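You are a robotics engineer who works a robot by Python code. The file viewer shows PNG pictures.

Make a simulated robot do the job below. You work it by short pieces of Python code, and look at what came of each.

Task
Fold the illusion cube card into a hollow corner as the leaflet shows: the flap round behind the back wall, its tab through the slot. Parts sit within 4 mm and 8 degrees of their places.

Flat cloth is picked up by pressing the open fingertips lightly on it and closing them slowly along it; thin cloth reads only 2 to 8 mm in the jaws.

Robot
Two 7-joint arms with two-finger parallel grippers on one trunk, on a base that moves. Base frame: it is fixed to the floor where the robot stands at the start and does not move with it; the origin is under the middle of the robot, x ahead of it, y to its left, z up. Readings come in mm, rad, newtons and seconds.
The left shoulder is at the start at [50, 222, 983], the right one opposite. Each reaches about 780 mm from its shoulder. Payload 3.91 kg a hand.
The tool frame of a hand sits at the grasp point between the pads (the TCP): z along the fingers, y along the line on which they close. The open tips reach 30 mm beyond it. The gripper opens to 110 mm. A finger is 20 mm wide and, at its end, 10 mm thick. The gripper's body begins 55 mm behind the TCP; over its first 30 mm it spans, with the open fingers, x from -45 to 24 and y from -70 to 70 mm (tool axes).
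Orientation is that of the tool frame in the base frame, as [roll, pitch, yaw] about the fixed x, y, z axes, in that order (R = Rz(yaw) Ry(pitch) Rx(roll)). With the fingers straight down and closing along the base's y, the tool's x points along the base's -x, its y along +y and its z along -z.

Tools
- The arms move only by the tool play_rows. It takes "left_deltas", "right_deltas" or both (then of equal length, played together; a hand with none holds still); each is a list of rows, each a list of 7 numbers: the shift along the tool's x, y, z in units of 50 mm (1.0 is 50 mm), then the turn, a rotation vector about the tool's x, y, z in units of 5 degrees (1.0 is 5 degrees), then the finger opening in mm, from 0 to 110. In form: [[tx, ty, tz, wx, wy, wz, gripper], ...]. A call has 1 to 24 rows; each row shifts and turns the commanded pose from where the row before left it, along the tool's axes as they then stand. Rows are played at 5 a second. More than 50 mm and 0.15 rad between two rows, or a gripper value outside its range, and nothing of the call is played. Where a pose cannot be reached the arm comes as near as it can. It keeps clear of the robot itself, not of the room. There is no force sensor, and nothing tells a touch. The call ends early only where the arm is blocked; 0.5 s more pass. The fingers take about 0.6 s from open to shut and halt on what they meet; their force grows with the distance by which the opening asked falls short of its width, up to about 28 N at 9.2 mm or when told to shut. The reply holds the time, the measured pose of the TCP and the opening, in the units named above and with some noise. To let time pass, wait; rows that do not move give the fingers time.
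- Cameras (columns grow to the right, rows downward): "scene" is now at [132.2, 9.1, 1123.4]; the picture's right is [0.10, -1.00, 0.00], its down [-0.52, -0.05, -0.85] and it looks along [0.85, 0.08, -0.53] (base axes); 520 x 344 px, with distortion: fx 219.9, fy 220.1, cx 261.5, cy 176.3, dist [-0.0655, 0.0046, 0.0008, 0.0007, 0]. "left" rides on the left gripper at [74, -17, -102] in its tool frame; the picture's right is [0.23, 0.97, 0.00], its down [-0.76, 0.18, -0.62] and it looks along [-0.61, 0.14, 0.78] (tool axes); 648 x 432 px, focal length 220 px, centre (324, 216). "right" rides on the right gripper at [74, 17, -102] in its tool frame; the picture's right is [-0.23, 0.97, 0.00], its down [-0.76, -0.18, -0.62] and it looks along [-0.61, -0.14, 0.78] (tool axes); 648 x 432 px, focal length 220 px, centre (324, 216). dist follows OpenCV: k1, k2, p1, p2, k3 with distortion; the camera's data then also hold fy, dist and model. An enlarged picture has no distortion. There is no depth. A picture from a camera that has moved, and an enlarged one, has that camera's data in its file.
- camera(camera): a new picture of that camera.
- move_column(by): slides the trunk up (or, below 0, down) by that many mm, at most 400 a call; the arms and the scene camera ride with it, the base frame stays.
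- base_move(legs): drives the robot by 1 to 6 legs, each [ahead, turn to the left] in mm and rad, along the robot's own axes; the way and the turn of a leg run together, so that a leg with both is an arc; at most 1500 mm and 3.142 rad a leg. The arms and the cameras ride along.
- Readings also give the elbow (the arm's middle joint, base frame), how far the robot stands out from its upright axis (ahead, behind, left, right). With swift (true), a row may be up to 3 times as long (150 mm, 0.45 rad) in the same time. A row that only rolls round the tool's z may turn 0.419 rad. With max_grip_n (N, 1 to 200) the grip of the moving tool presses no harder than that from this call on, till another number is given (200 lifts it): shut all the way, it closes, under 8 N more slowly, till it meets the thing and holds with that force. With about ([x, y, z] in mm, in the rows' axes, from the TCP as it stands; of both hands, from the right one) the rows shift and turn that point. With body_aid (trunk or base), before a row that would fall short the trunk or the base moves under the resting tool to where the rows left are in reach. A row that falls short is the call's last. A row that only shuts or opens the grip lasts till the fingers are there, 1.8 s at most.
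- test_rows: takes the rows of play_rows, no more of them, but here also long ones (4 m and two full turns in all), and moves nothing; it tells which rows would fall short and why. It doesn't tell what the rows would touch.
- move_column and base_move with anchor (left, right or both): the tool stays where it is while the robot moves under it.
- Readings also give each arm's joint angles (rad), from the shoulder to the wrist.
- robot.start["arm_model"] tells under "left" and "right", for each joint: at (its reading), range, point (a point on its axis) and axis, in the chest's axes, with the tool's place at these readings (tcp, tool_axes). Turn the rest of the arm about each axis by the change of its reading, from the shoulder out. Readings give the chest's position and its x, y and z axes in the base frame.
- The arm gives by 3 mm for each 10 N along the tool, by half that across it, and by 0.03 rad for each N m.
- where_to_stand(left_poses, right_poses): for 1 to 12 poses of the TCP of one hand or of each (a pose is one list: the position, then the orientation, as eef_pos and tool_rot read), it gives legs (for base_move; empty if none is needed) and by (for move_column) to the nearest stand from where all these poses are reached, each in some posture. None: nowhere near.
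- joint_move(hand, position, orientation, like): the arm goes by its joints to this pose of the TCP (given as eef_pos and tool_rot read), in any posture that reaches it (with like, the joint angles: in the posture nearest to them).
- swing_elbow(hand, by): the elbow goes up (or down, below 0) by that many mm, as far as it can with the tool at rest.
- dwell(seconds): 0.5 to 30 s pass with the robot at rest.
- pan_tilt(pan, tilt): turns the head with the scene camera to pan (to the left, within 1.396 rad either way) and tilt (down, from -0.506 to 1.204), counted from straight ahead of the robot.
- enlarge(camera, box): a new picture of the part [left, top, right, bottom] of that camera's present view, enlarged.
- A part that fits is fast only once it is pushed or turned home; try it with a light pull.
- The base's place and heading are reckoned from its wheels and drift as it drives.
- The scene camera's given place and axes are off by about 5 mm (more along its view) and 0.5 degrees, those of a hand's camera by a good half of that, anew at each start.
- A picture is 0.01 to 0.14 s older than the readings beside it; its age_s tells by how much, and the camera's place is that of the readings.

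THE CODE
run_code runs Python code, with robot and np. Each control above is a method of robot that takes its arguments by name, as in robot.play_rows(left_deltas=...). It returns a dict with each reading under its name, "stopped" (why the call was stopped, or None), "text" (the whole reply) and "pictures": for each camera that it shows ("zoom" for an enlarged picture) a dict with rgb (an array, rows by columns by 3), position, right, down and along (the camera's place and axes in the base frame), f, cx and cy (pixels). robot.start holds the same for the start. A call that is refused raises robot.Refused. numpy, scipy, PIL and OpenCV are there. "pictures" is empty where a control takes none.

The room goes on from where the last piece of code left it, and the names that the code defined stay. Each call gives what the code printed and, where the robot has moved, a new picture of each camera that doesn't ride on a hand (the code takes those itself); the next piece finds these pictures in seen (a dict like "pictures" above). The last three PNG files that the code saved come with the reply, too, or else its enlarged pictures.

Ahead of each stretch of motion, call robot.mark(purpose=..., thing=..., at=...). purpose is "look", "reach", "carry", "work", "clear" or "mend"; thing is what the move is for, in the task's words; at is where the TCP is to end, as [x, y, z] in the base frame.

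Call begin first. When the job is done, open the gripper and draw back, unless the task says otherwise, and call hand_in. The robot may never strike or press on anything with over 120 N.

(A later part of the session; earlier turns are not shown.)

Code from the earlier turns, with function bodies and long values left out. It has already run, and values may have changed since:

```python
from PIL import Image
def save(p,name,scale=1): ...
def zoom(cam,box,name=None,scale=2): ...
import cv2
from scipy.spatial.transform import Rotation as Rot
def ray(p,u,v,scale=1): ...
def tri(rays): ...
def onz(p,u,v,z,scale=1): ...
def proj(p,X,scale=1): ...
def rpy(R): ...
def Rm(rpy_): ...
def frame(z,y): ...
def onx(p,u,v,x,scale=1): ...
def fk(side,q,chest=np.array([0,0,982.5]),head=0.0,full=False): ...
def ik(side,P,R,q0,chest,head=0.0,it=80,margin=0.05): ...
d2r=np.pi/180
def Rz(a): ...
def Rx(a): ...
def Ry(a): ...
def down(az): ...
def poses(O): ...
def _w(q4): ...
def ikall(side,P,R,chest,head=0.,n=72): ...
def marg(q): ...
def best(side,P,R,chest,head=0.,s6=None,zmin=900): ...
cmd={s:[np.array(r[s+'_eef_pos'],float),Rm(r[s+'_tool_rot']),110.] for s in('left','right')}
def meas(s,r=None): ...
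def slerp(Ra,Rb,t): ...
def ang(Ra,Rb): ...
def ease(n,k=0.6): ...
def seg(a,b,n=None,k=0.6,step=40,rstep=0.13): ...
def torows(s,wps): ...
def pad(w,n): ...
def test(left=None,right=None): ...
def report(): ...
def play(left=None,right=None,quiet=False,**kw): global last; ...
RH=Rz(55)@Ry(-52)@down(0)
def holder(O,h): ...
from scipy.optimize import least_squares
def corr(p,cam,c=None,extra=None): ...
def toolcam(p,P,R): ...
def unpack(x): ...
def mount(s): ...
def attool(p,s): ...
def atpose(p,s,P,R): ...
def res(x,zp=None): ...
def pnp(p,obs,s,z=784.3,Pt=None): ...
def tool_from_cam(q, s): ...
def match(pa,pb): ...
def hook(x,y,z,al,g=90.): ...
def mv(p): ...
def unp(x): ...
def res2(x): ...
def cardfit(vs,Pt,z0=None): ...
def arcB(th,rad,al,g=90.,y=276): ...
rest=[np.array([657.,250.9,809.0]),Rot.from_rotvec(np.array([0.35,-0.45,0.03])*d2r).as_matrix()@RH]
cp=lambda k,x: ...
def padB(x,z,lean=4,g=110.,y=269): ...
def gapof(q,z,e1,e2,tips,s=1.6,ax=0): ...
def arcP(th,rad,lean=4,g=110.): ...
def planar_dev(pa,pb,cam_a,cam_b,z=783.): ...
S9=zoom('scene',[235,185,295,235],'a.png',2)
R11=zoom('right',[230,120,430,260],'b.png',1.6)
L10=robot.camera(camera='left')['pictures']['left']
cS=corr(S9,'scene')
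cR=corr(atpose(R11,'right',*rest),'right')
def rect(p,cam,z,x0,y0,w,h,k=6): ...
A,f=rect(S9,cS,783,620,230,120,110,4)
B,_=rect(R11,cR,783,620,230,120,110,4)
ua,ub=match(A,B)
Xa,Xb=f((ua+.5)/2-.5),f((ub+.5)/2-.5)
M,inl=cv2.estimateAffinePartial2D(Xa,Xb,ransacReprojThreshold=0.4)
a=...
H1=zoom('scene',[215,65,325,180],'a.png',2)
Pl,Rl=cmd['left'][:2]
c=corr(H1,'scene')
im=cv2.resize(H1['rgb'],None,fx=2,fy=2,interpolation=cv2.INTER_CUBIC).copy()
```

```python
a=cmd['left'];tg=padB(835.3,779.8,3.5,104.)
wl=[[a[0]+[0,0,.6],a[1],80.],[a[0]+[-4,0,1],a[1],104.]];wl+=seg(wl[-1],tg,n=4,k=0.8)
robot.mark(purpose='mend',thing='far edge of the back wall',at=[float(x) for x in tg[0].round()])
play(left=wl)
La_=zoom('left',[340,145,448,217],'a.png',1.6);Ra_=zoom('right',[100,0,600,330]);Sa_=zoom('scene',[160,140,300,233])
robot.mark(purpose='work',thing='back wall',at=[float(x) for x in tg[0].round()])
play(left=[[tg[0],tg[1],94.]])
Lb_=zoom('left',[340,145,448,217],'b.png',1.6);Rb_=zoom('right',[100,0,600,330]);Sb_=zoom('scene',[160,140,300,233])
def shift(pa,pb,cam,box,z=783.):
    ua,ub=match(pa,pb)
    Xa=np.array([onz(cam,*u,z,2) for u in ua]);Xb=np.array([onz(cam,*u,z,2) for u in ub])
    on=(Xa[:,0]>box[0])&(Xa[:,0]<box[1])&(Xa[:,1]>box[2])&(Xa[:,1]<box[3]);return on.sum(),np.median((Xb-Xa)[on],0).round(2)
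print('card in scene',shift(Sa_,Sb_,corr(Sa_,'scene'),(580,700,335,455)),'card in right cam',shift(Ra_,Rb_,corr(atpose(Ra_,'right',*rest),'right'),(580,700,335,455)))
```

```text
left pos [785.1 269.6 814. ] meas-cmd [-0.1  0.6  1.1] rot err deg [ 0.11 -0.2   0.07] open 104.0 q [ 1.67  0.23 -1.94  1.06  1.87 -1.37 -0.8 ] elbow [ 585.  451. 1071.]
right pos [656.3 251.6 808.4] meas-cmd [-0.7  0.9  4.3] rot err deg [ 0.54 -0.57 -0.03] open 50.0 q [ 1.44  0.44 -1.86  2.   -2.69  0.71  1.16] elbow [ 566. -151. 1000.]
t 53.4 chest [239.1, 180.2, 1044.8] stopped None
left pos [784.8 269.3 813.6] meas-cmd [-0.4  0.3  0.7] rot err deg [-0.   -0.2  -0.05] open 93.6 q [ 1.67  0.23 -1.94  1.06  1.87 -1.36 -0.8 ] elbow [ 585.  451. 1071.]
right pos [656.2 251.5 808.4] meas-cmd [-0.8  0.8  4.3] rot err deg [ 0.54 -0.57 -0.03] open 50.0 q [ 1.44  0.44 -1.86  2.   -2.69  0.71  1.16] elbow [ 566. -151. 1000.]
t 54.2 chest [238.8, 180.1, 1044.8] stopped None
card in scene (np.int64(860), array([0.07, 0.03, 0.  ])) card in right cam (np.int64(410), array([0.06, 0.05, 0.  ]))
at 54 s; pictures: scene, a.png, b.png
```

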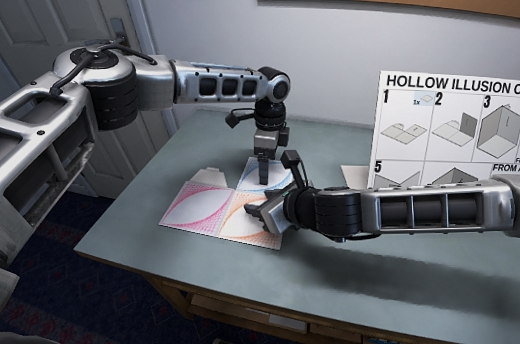

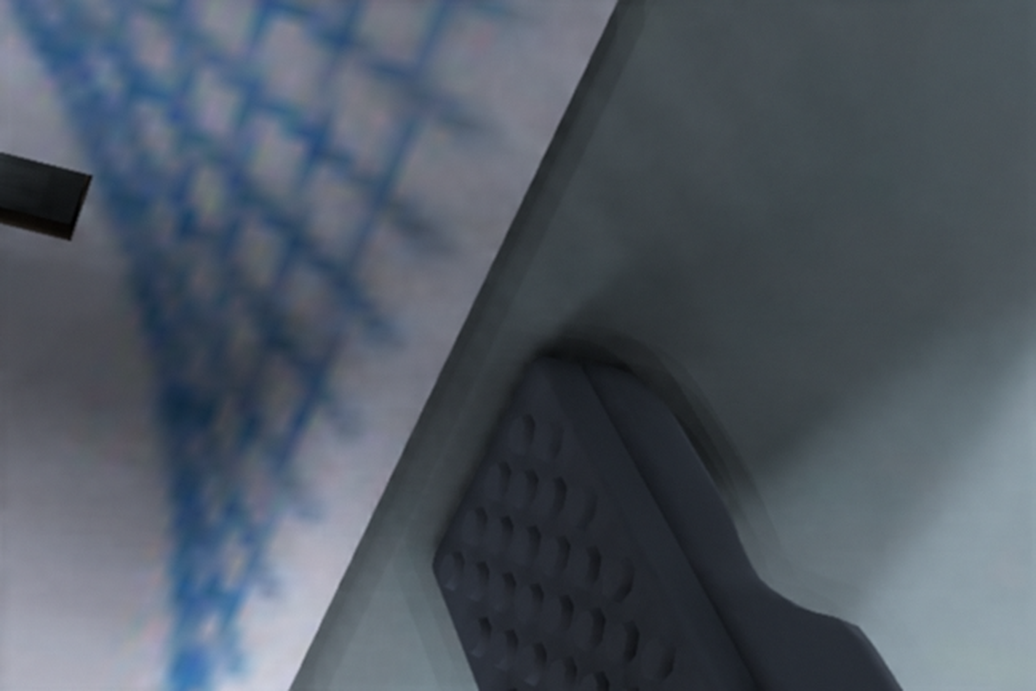

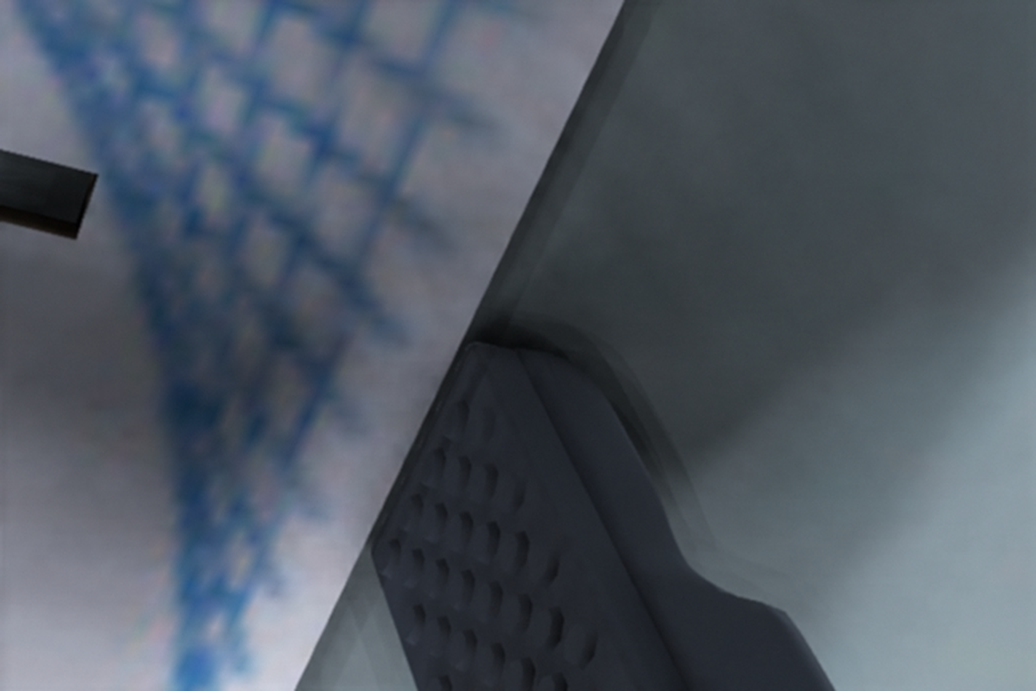

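```python
play(left=[[tg[0],tg[1],86.]])
Lc_=zoom('left',[340,145,448,217],'b.png',1.6);Rc_=zoom('right',[100,0,600,330]);Sc_=zoom('scene',[160,140,300,233])
print('card in scene',shift(Sb_,Sc_,corr(Sa_,'scene'),(580,700,335,455)),'card in right cam',shift(Rb_,Rc_,corr(atpose(Ra_,'right',*rest),'right'),(580,700,335,455)))
print('floor in scene',shift(Sb_,Sc_,corr(Sa_,'scene'),(580,700,290,330)),'floor in right cam',shift(Rb_,Rc_,corr(atpose(Ra_,'right',*rest),'right'),(660,700,270,330)))
```

```text
left pos [786.1 267.9 813.8] meas-cmd [ 0.9 -1.1  0.9] rot err deg [-0.11 -0.14  0.01] open 85.6 q [ 1.67  0.23 -1.94  1.06  1.87 -1.37 -0.81] elbow [ 582.  449. 1070.]
right pos [656.2 251.6 808.4] meas-cmd [-0.8  0.9  4.3] rot err deg [ 0.54 -0.57 -0.03] open 50.0 q [ 1.44  0.44 -1.86  2.   -2.69  0.71  1.16] elbow [ 566. -151. 1000.]
t 55.0 chest [239.0, 180.1, 1044.8] stopped None
card in scene (np.int64(829), array([-1.64,  0.02,  0.  ])) card in right cam (np.int64(390), array([-1.64, -0.01,  0.  ]))
floor in scene (np.int64(349), array([-1.58,  0.03,  0.  ])) floor in right cam (np.int64(177), array([-1.61,  0.03,  0.  ]))
at 55 s; pictures: scene, b.png
```

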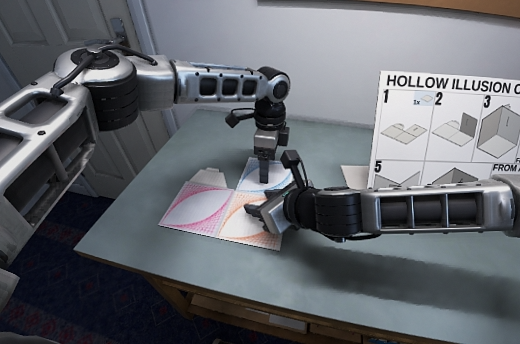

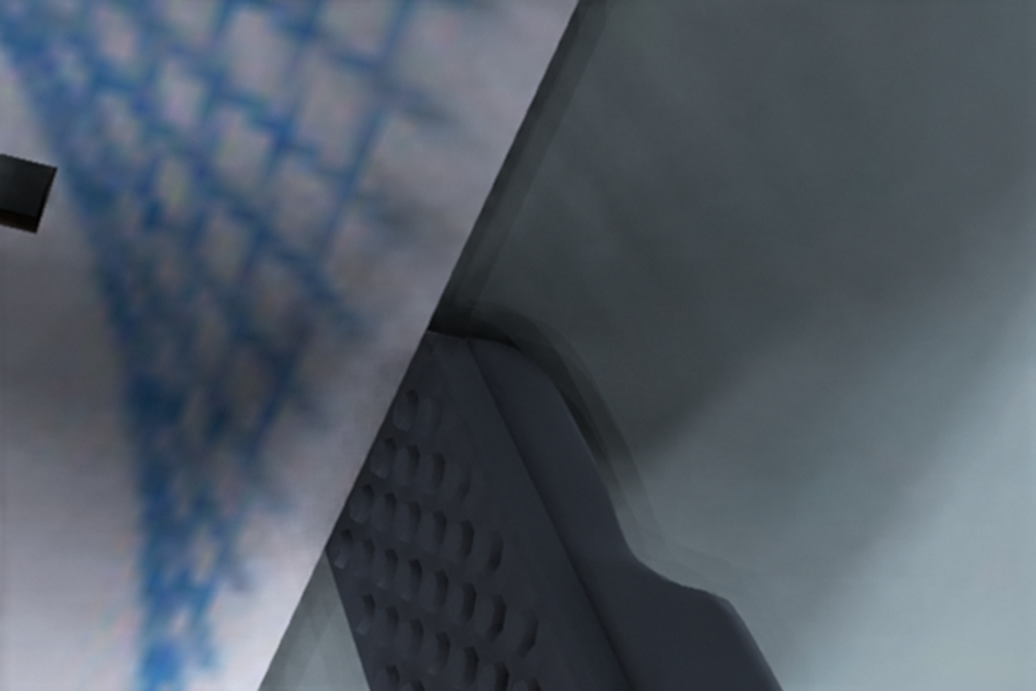

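```python
a=cmd['left']
robot.mark(purpose='work',thing='back wall',at=[float(x) for x in (a[0]+[0,0,5]).round()])
play(left=[[a[0]+[-0.1,0,2],a[1],86.],[a[0]+[-0.4,0,5],a[1],86.]])
Ld_=zoom('left',[340,145,448,217],'a.png',1.6);Rd_=zoom('right',[100,0,600,330],'b.png',1.6);Sd_=zoom('scene',[160,140,300,233]);Re_=zoom('right',[430,10,538,82],'c.png',1.6)
```

```text
left pos [785.4 269.3 817.3] meas-cmd [ 0.6  0.3 -0.6] rot err deg [ 0.    0.03 -0.1 ] open 86.0 q [ 1.68  0.23 -1.93  1.06  1.88 -1.38 -0.81] elbow [ 584.  453. 1066.]
right pos [656.3 251.6 808.4] meas-cmd [-0.7  0.9  4.3] rot err deg [ 0.54 -0.57 -0.03] open 50.0 q [ 1.44  0.44 -1.86  2.   -2.69  0.71  1.16] elbow [ 566. -151. 1000.]
t 55.7 chest [239.2, 180.1, 1044.7] stopped None
at 56 s; pictures: scene, a.png, b.png, c.png
```

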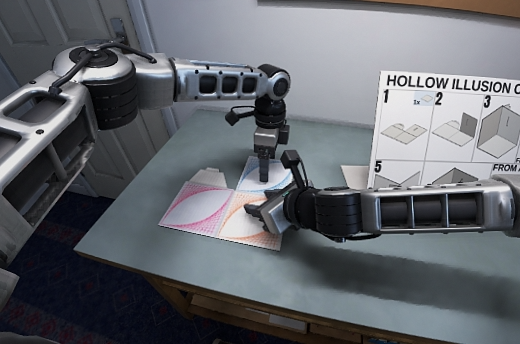

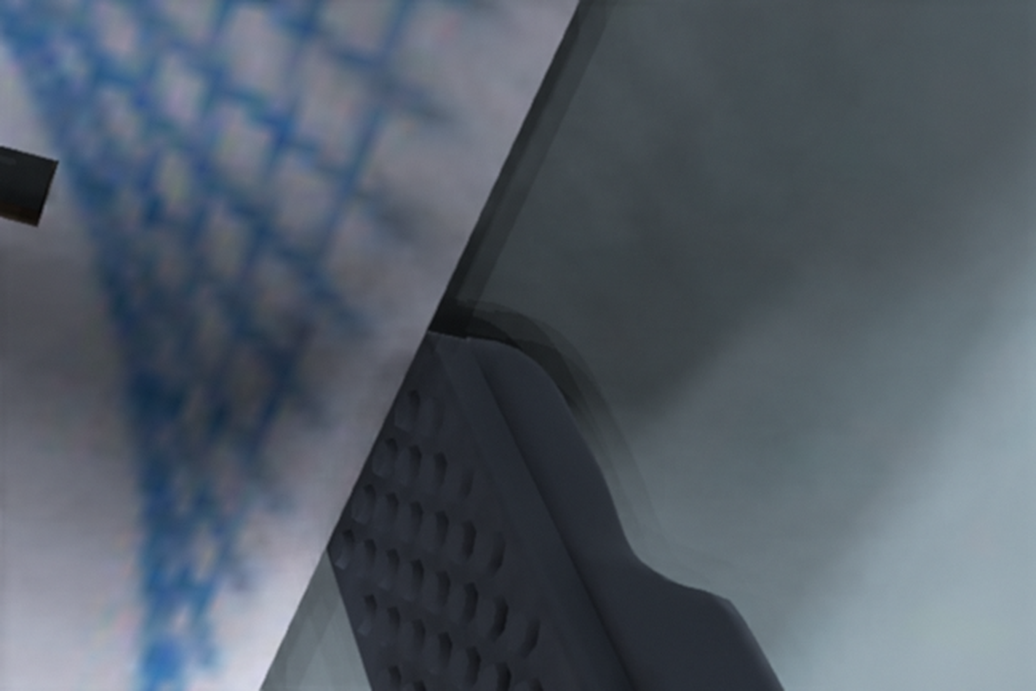

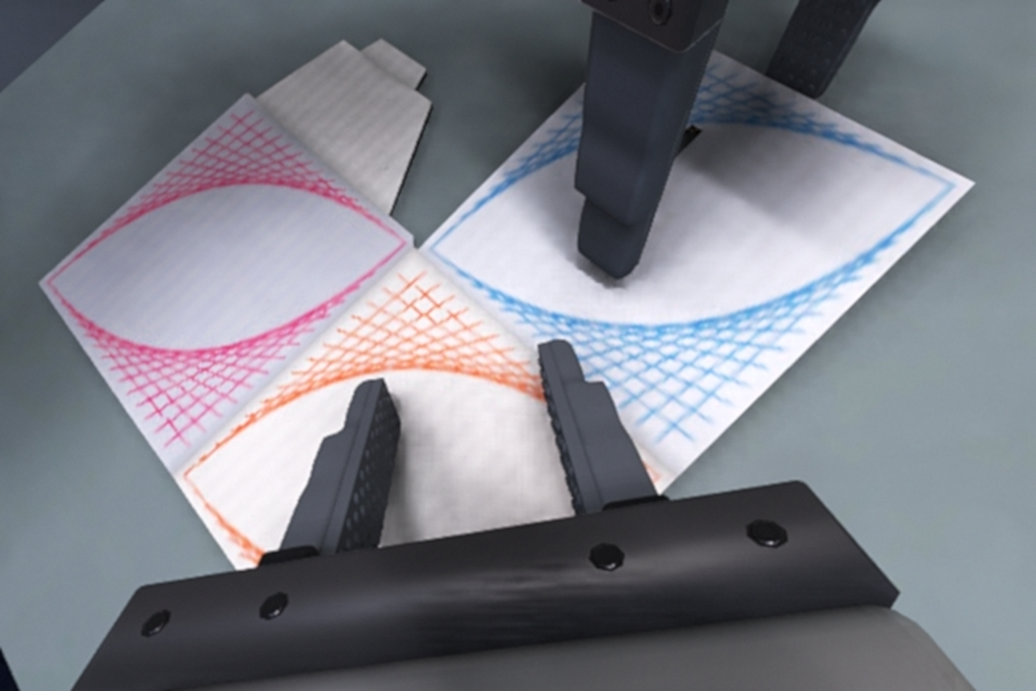

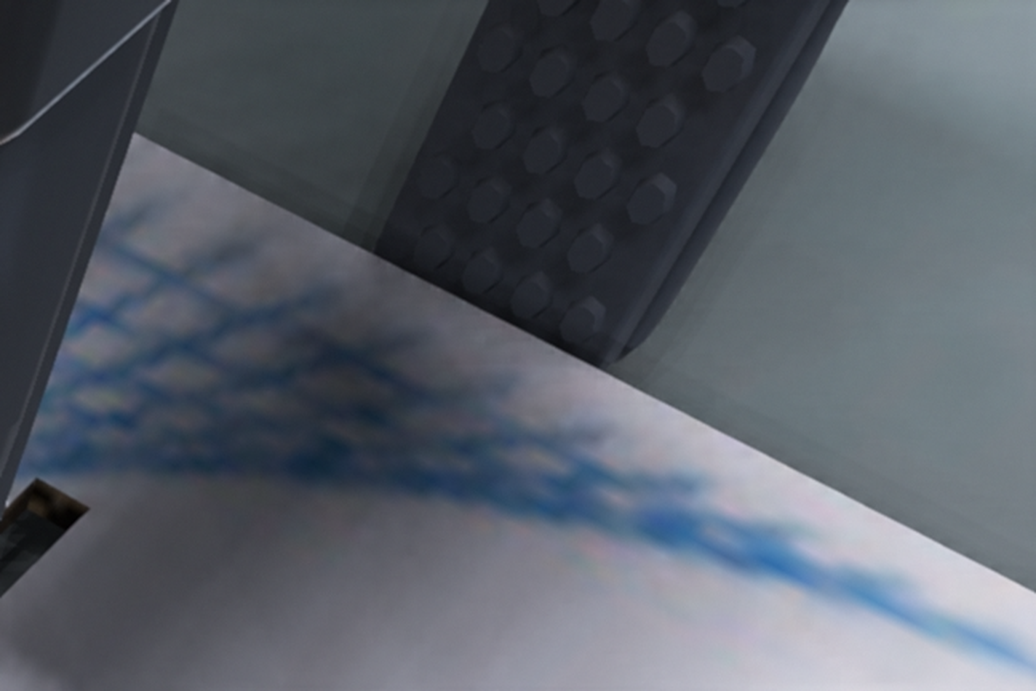

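```python
cb=corr(atpose(Ra_,'right',*rest),'right')
def wall_rise(pa,pb,hx):
    Xa,Xb,ua,ub=planar_dev(pa,pb,cb,cb)
    fl=(np.linalg.norm(Xa-Xb,axis=1)<12)&(Xa[:,0]<hx-3)&(Xa[:,0]>hx-125)&(Xa[:,1]>205)&(Xa[:,1]<460)
    H,inl=cv2.findHomography(Xa[fl,:2],ub[fl],cv2.RANSAC,1.0);sh=np.median((Xb-Xa)[fl],0)
    bk=(Xa[:,0]>hx+40)&(Xa[:,1]<328)&(Xa[:,1]>205)&(Xa[:,0]<hx+128)
    ths=np.arange(-2,60,0.05);best_=[]
    for X,u in zip(Xa[bk],ub[bk]):
        rr=X[0]-hx;Y=np.c_[hx+sh[0]+rr*np.cos(ths*d2r),np.full(len(ths),X[1]+sh[1]),783+rr*np.sin(ths*d2r)]
        e=np.linalg.norm(proj(cb,Y,2)-u,axis=1)
        if e.min()<3: best_.append(ths[e.argmin()])
    print('floor shift',sh.round(2),'wall angle',np.round(np.median(best_),2),len(best_))
wall_rise(Rc_,Rd_,699.5)
ua,ub=match(Lc_,Ld_);m=(ua[:,0]>300)&(ua[:,0]<600)&(ua[:,1]<500)&(np.linalg.norm(ua-ub,axis=1)<30);print(m.sum(),np.median((ub-ua)[m],0))
print(onz(cb,*np.array([974,183]),783+4,1.6))
```

```text
floor shift [ 0.   -0.02  0.  ] wall angle 2.05 163
25 [ 0.45559692 -1.30204773]
[827.4873954  201.43218052 787.        ]
at 56 s; pictures: none, as the robot has not moved
```

```python
HX,HZ=699.5,780.3
def arcP(th,rad,lean=3.5,g=86.): return padB(HX+rad*np.cos(th*d2r),HZ+rad*np.sin(th*d2r),lean,g)
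P,R_,_=cmd['left'];tip=P+R_@[0,43,30];print(tip,np.hypot(tip[0]-HX,tip[2]-HZ),np.degrees(np.arctan2(tip[2]-HZ,tip[0]-HX)))
r0=np.hypot(tip[0]-HX,tip[2]-HZ)
wl=[arcP(th,r0-0.03*(th-2.2)) for th in (3.2,4.7,6.4,8,9.3,10)]
robot.mark(purpose='work',thing='back wall',at=[float(x) for x in wl[-1][0].round()])
play(left=wl)
Le_=zoom('left',[340,145,448,217],'a.png',1.6);Rf_=zoom('right',[100,0,600,330],'b.png',1.6);Rg_=zoom('right',[430,0,538,72],'c.png',1.6)
wall_rise(Rc_,Rf_,699.5)
```

```text
[825.91678681 269.         785.34943686] 126.51759087569027 2.287336333498286
left pos [783.3 267.4 834.6] meas-cmd [ 0.5 -1.6 -0.2] rot err deg [-0.11  0.03 -0.1 ] open 85.8 q [ 1.7   0.24 -1.91  1.07  1.88 -1.41 -0.8 ] elbow [ 583.  454. 1080.]
right pos [656.2 251.6 808.4] meas-cmd [-0.8  0.9  4.3] rot err deg [ 0.54 -0.57 -0.03] open 50.0 q [ 1.44  0.44 -1.86  2.   -2.69  0.71  1.16] elbow [ 566. -151. 1000.]
t 57.2 chest [239.1, 180.1, 1044.8] stopped None
floor shift [0.01 0.02 0.  ] wall angle 0.2 105
at 57 s; pictures: scene, a.png, b.png, c.png
```

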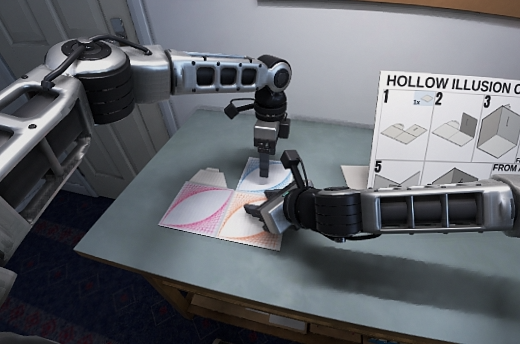

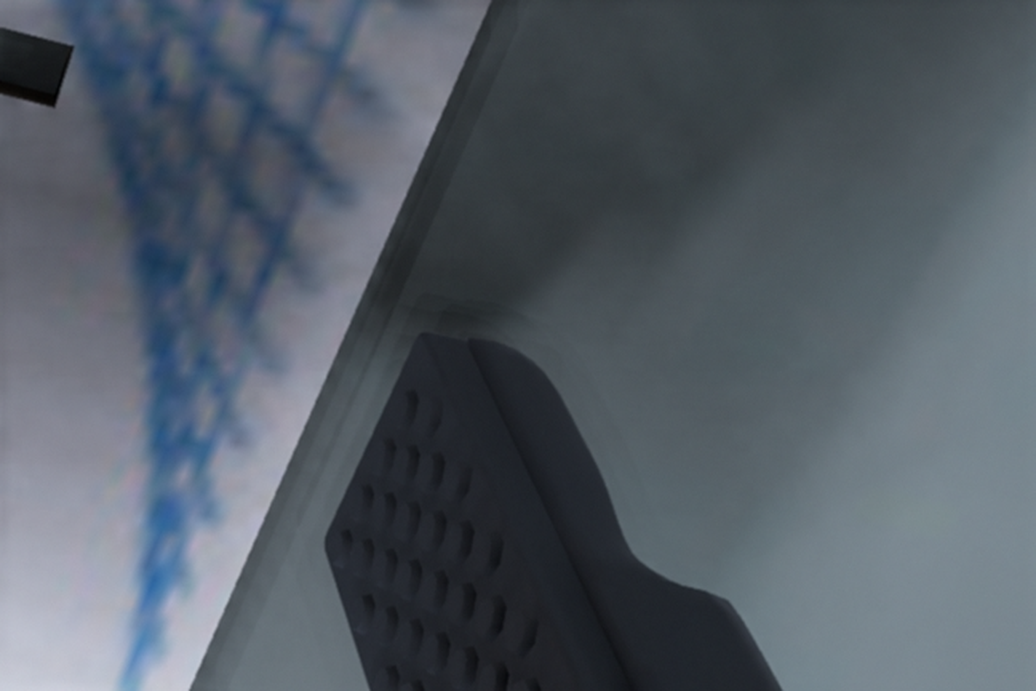

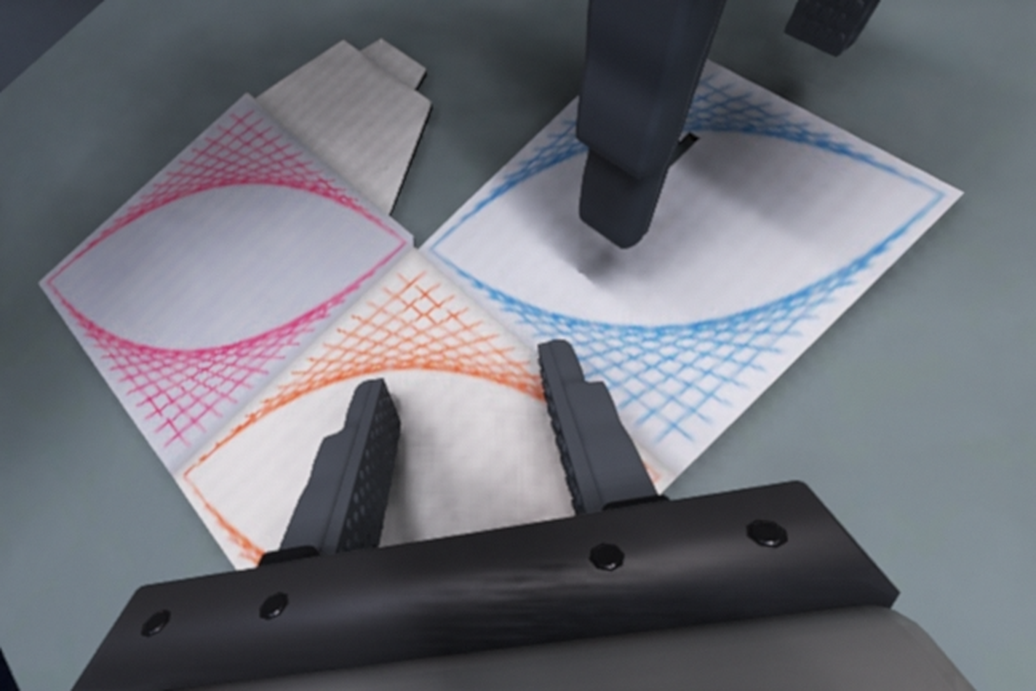

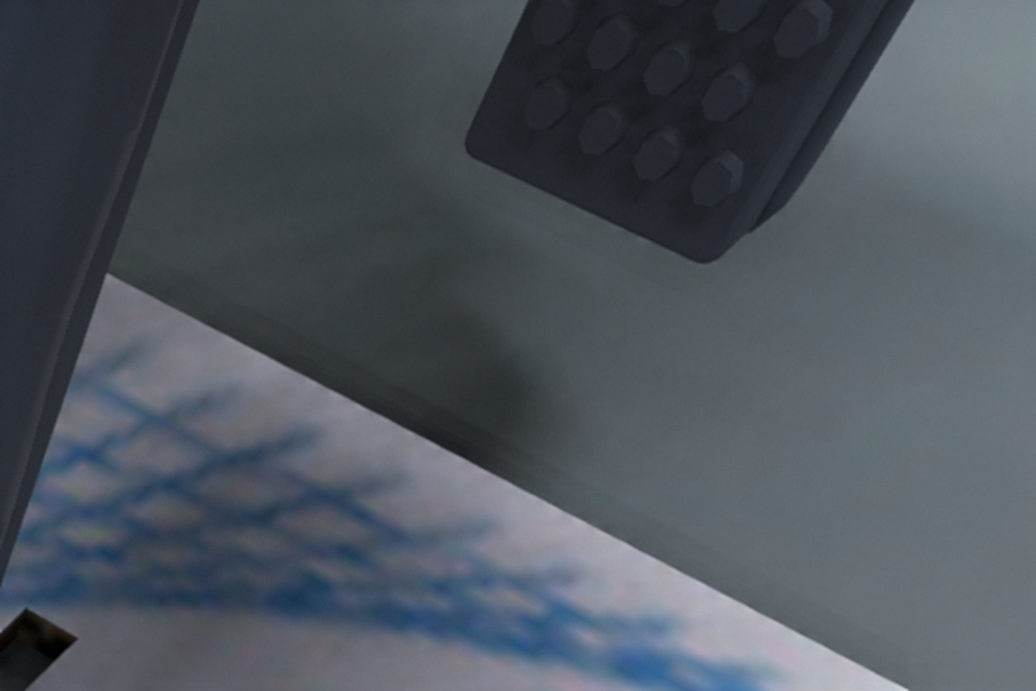

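```python
a=cmd['right'];z_touch=808.6
r1=[np.array([a[0][0]-3,a[0][1],z_touch+3]),a[1],50.];r2=[np.array([a[0][0]-27,a[0][1]+3,z_touch+3]),a[1],50.]
r3=[np.array([a[0][0]-28,a[0][1]+3,z_touch-4]),a[1],50.];r4=[np.array([a[0][0]-26,a[0][1]+3,z_touch-8.5]),a[1],50.]
wr=[[a[0]+[0,0,5],a[1],50.],r1]+seg(r1,r2,n=3)+seg(r2,r3,n=2,k=0)+[r4]
tg=padB(830.3,779.9,3.0,90.);mid=padB(832,795,3.2,90.)
wl=seg(cmd['left'],mid,n=4)+seg(mid,tg,n=4,k=0.8)
robot.mark(purpose='mend',thing='floor panel and far edge of the back wall',at=[float(x) for x in tg[0].round()])
play(left=wl,right=wr)
L_a=zoom('left',[340,145,448,217],'a.png',1.6);R_a=zoom('right',[100,0,600,330],'b.png',1.6);S_a=zoom('scene',[160,140,300,233]);R_e=zoom('right',[450,0,558,72],'c.png',1.6)
print(shift(Sd_,S_a,corr(Sa_,'scene'),(580,700,335,455)))
```

```text
left pos [787.6 269.1 811.5] meas-cmd [ 0.7  0.1 -0.7] rot err deg [ 0.06 -0.22  0.07] open 89.6 q [ 1.66  0.23 -1.93  1.05  1.86 -1.36 -0.8 ] elbow [ 583.  450. 1066.]
right pos [630.2 253.5 809. ] meas-cmd [-0.8 -0.2  8.9] rot err deg [ 0.97 -0.86  0.37] open 50.0 q [ 1.4   0.43 -1.86  2.08 -2.77  0.78  1.21] elbow [ 566. -149.  990.]
t 59.2 chest [239.3, 178.7, 1045.6] stopped None
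(np.int64(743), array([-0.95, -0.76,  0.  ]))
at 59 s; pictures: scene, a.png, b.png, c.png
```

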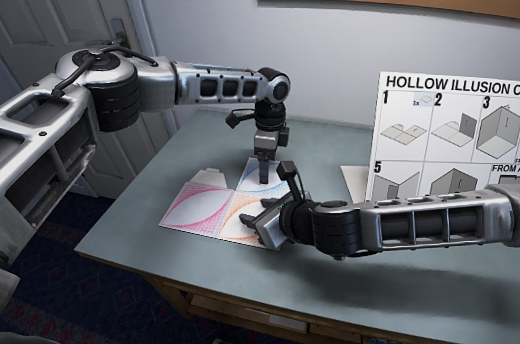

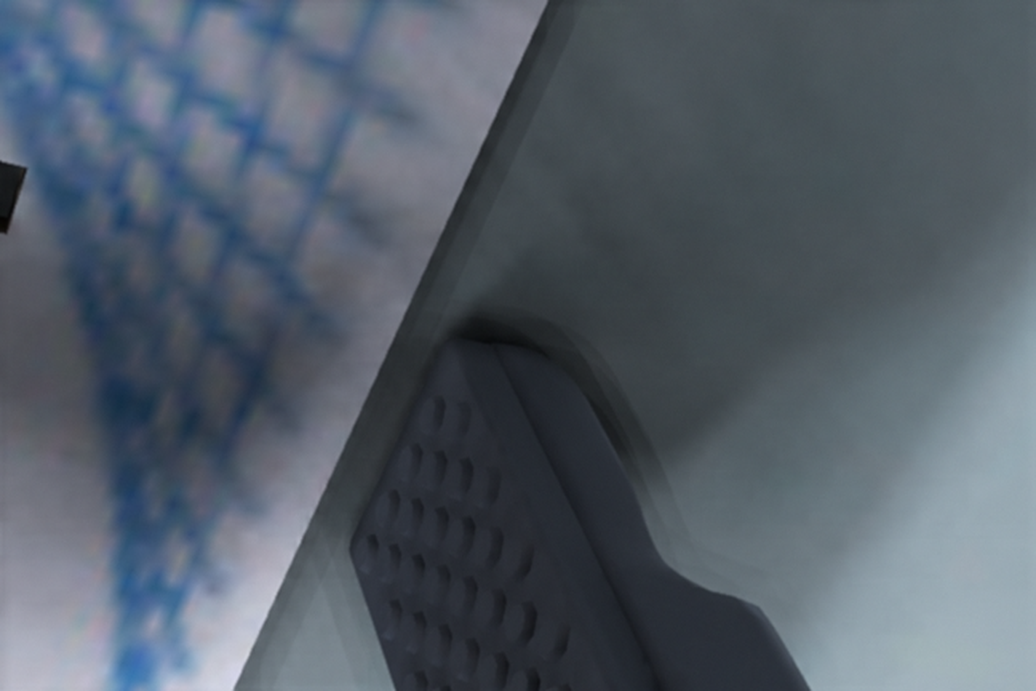

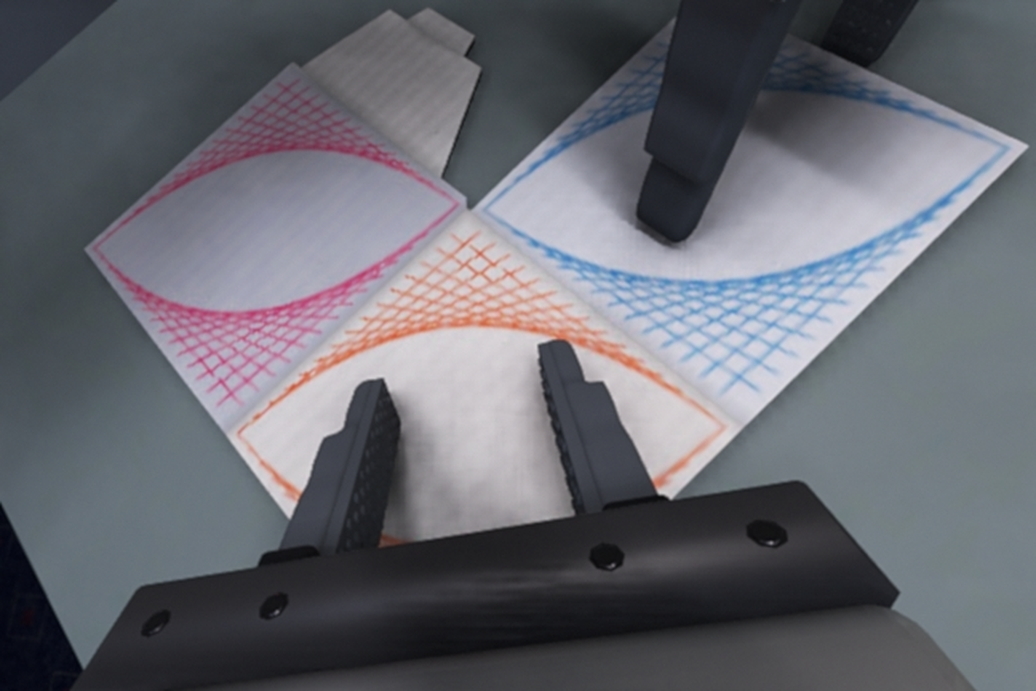

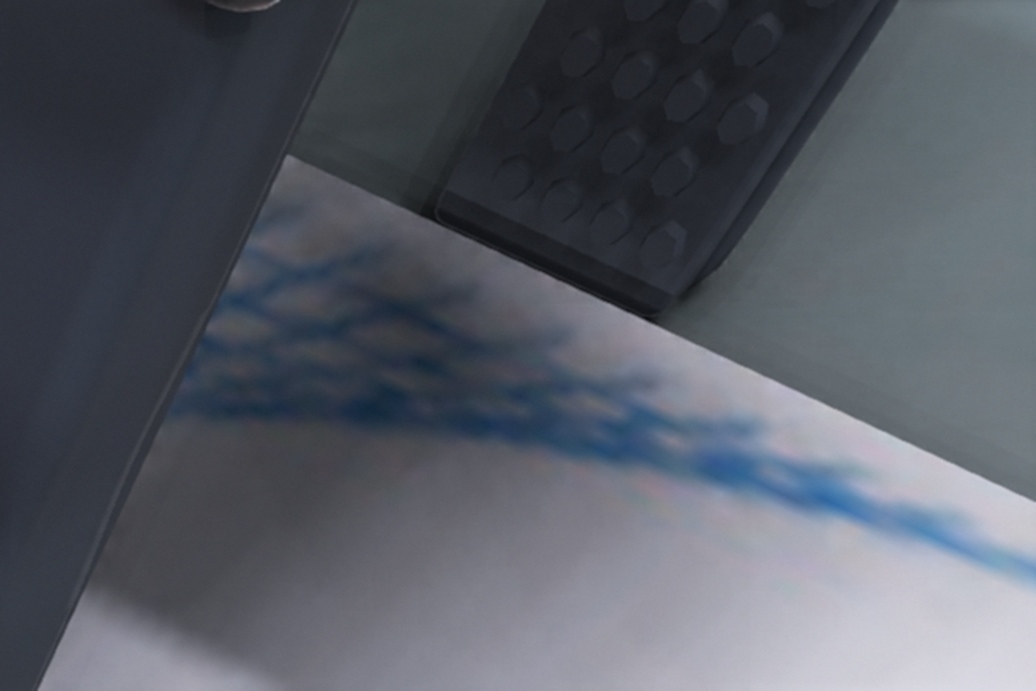

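```python
rest=[np.array([630.6,253.5,808.6]),Rot.from_rotvec(np.array([0.85,-0.85,0.25])*d2r).as_matrix()@RH]
gR=gapof(corr(atpose(R_e,'right',*rest),'right'),782.3,(289,155),(1035,502),[(434,217),(655,313)])
gL=gapof(corr(atpose(L_a,'left',*cmd['left'][:2]),'left'),781.5,(549,0),(233,690),[(455,337),(350,548)])
gap,ov=np.linalg.solve([[1,-gR[1]],[1,-gL[1]]],[gR[0],gL[0]]);print('gap, overlap',gap,ov)
xc=830.3-(gap-0.75);print('contact',xc)
robot.mark(purpose='work',thing='back wall',at=[float(x) for x in padB(xc-4,779.9,3,90)[0].round()])
play(left=[padB(xc,779.9,3,90),padB(xc-2,779.9,3,90),padB(xc-4,779.9,3,90)])
LB=[200,60,460,233];RB=[100,0,600,330];SB=[160,140,300,233]
L_0=zoom('left',LB,'a.png',1.6);R_0=zoom('right',RB);S_0=zoom('scene',SB);R_0e=zoom('right',[450,0,558,72],'b.png',1.6)
print('card',shift(S_a,S_0,corr(Sa_,'scene'),(580,700,335,455)))
```

```text
gap, overlap 5.319037463616156 3.374826785878774
contact 825.7309625363838
left pos [782.2 269.7 813. ] meas-cmd [3.8 0.7 0.8] rot err deg [ 0.06 -0.5   0.01] open 90.7 q [ 1.67  0.25 -1.93  1.11  1.85 -1.35 -0.77] elbow [ 584.  456. 1068.]
right pos [630.5 253.5 809. ] meas-cmd [-0.5 -0.2  8.9] rot err deg [ 1.1  -0.87  0.29] open 50.0 q [ 1.4   0.43 -1.85  2.08 -2.77  0.78  1.21] elbow [ 562. -150.  992.]
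t 59.9 chest [239.8, 178.6, 1045.4] stopped None
card (np.int64(778), array([-0.84,  0.44,  0.  ]))
at 60 s; pictures: scene, a.png, b.png
```

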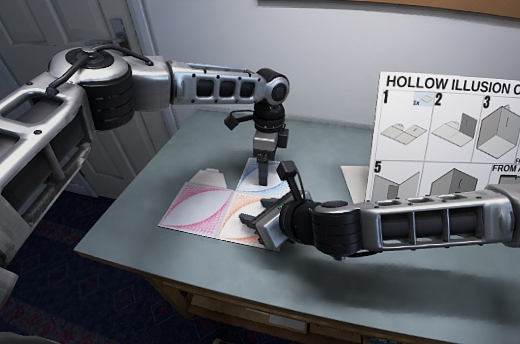

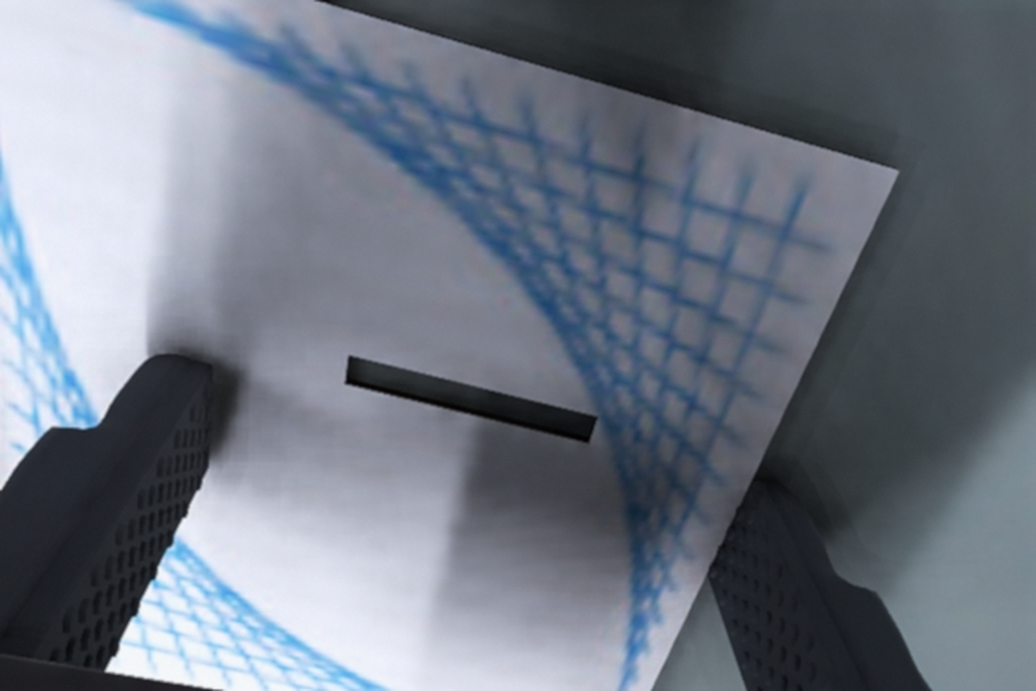

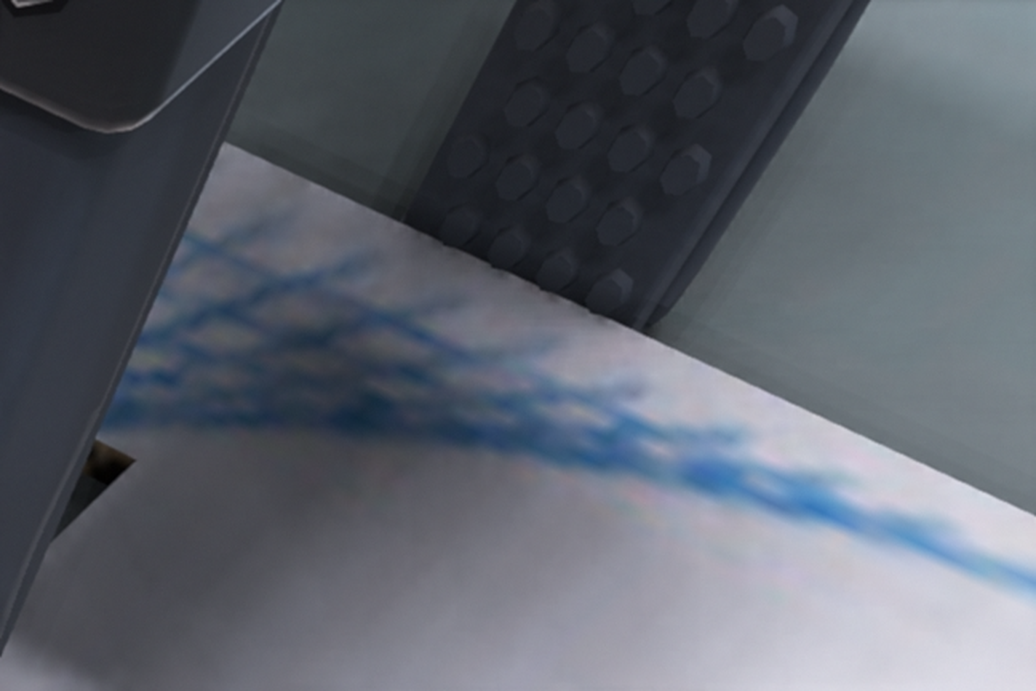

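```python
HX,HZ=696.7,781.5
base0=[cmd['left'][0].copy(),cmd['left'][1].copy()]
def corot(th,dr=0.,frac=1.):
    Q=Ry(-th);c=np.array([HX,269,HZ]);tip=base0[0]+base0[1]@[0,45,30]
    t2=c+Q@(tip-c-[dr,0,0]);R=Ry(-th*frac)@base0[1];return [t2-R@np.array([0,45,30]),R,90.]
cb=corr(atpose(R_0,'right',*rest),'right')
def slip(pa,pb):
    # pose change of the wall in the left tool frame
    c=corr(attool(pa,'left'),'left');ua,ub=match(pa,pb)
    n=base0[1].T@np.array([0,0,1.]);p0=np.array([0,45,27.])
    X=[]
    for u in ua:
        o,d=ray(c,*u,2);X.append(o+d*((p0-o)@n)/(d@n))
    X=np.array(X);m=(X[:,1]<43)&(X[:,1]>-30)&(X[:,0]>12)&(X[:,0]<60)&(np.linalg.norm(ua-ub,axis=1)<120)
    f=lambda e:(proj(c,(X[m]-p0)@Rot.from_rotvec(e[3:]*d2r).as_matrix().T+p0+e[:3],2)-ub[m]).ravel()
    so=least_squares(f,np.zeros(6),loss='cauchy',f_scale=0.5);print('wall in tool: shift',so.x[:3].round(2),'rot',so.x[3:].round(2),m.sum(),np.median(np.abs(so.fun)).round(2))
def look():
    global L_1,R_1
    L_1=zoom('left',LB,'a.png',1.6);R_1=zoom('right',RB,'b.png',1.6);slip(L_0,L_1);wall_rise(R_0,R_1,HX)
wl=[corot(th,0.06*th) for th in (0.8,2.5,4.5,6)]
robot.mark(purpose='work',thing='back wall',at=[float(x) for x in wl[-1][0].round()])
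play(left=wl);look()
```

```text
left pos [775.6 269.  819.2] meas-cmd [ 1.3  0.  -1.3] rot err deg [ 0.06 -0.41  0.13] open 90.4 q [ 1.72  0.31 -1.95  1.27  1.76 -1.27 -0.66] elbow [ 576.  476. 1081.]
right pos [630.4 253.4 808.9] meas-cmd [-0.6 -0.3  8.8] rot err deg [ 1.1  -0.87  0.29] open 50.0 q [ 1.4   0.43 -1.85  2.08 -2.77  0.78  1.21] elbow [ 562. -150.  992.]
t 61.1 chest [239.6, 178.7, 1045.4] stopped None
wall in tool: shift [ 0.04 -0.21 -0.16] rot [ 0.02 -0.14 -0.17] 91 0.39
floor shift [-2.29  0.12  0.  ] wall angle 5.48 86
at 61 s; pictures: scene, a.png, b.png
```

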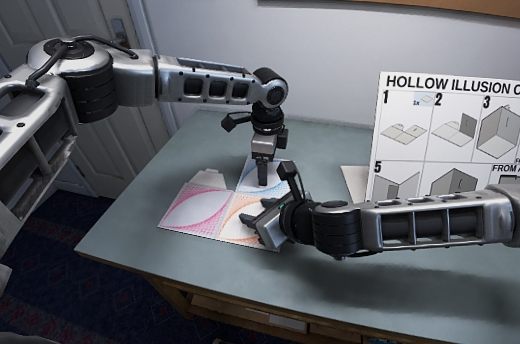

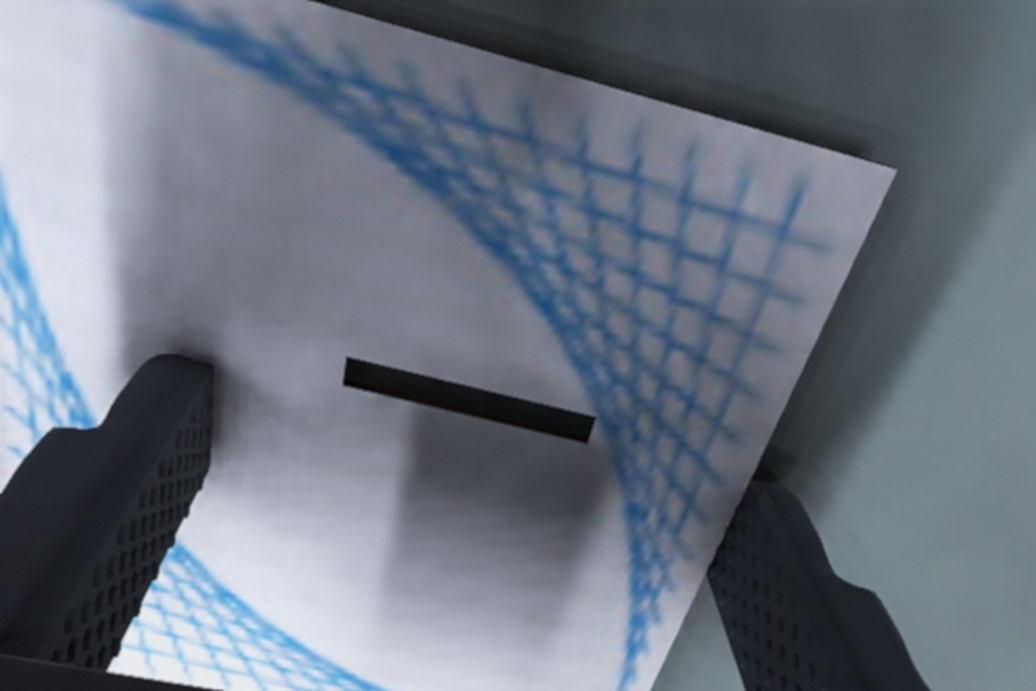

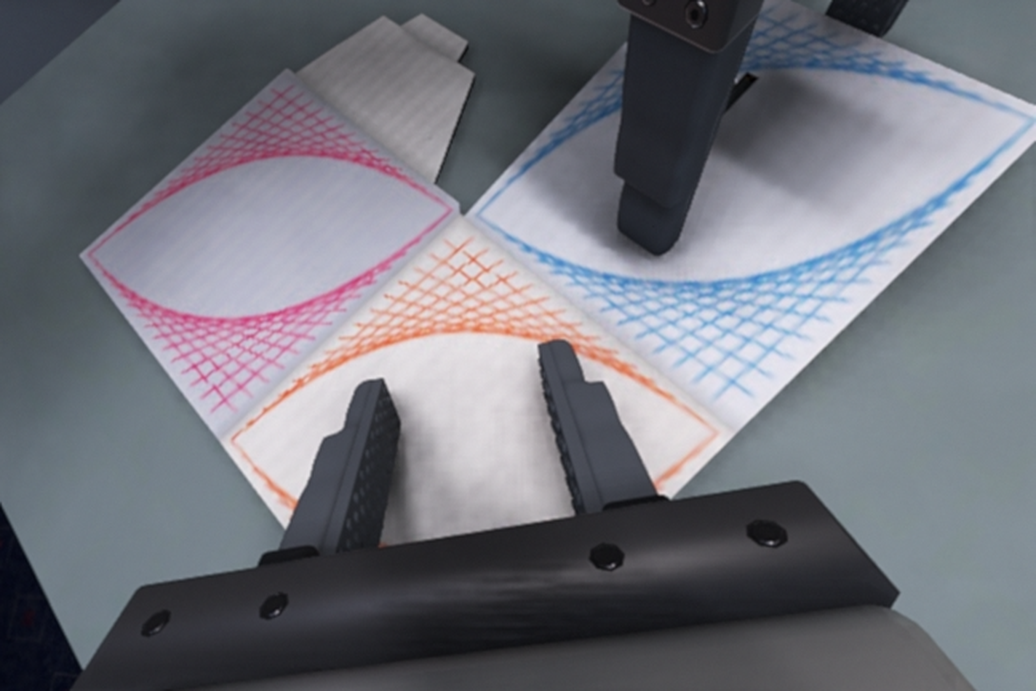

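```python
wl=[corot(th,dr) for th,dr in ((6.8,1.6),(9,2.6),(12.5,3.6),(16,4.5),(19.5,5.3),(22,6.0))]
robot.mark(purpose='work',thing='back wall',at=[float(x) for x in wl[-1][0].round()])
t=test(left=wl)
if 'every row' in t['text']:
    play(left=wl);look();S_1=zoom('scene',[160,110,340,243],'c.png',2)
```

```text
6 rows: every row is in reach
left pos [758.8 268.9 840.7] meas-cmd [ 3.5 -0.1  2.4] rot err deg [-0.11 -0.23  0.24] open 90.6 q [ 1.86  0.42 -2.04  1.65  1.48 -1.09 -0.31] elbow [ 562.  504. 1116.]
right pos [630.4 253.3 808.9] meas-cmd [-0.6 -0.4  8.8] rot err deg [ 1.1  -0.87  0.29] open 50.0 q [ 1.4   0.43 -1.85  2.08 -2.77  0.78  1.21] elbow [ 562. -150.  992.]
t 62.6 chest [239.4, 179.4, 1044.9] stopped None
wall in tool: shift [0.06 0.09 0.13] rot [ 0.92 -0.05 -0.  ] 70 0.23
floor shift [-6.77  0.18  0.  ] wall angle 19.9 31
at 63 s; pictures: scene, a.png, b.png, c.png
```

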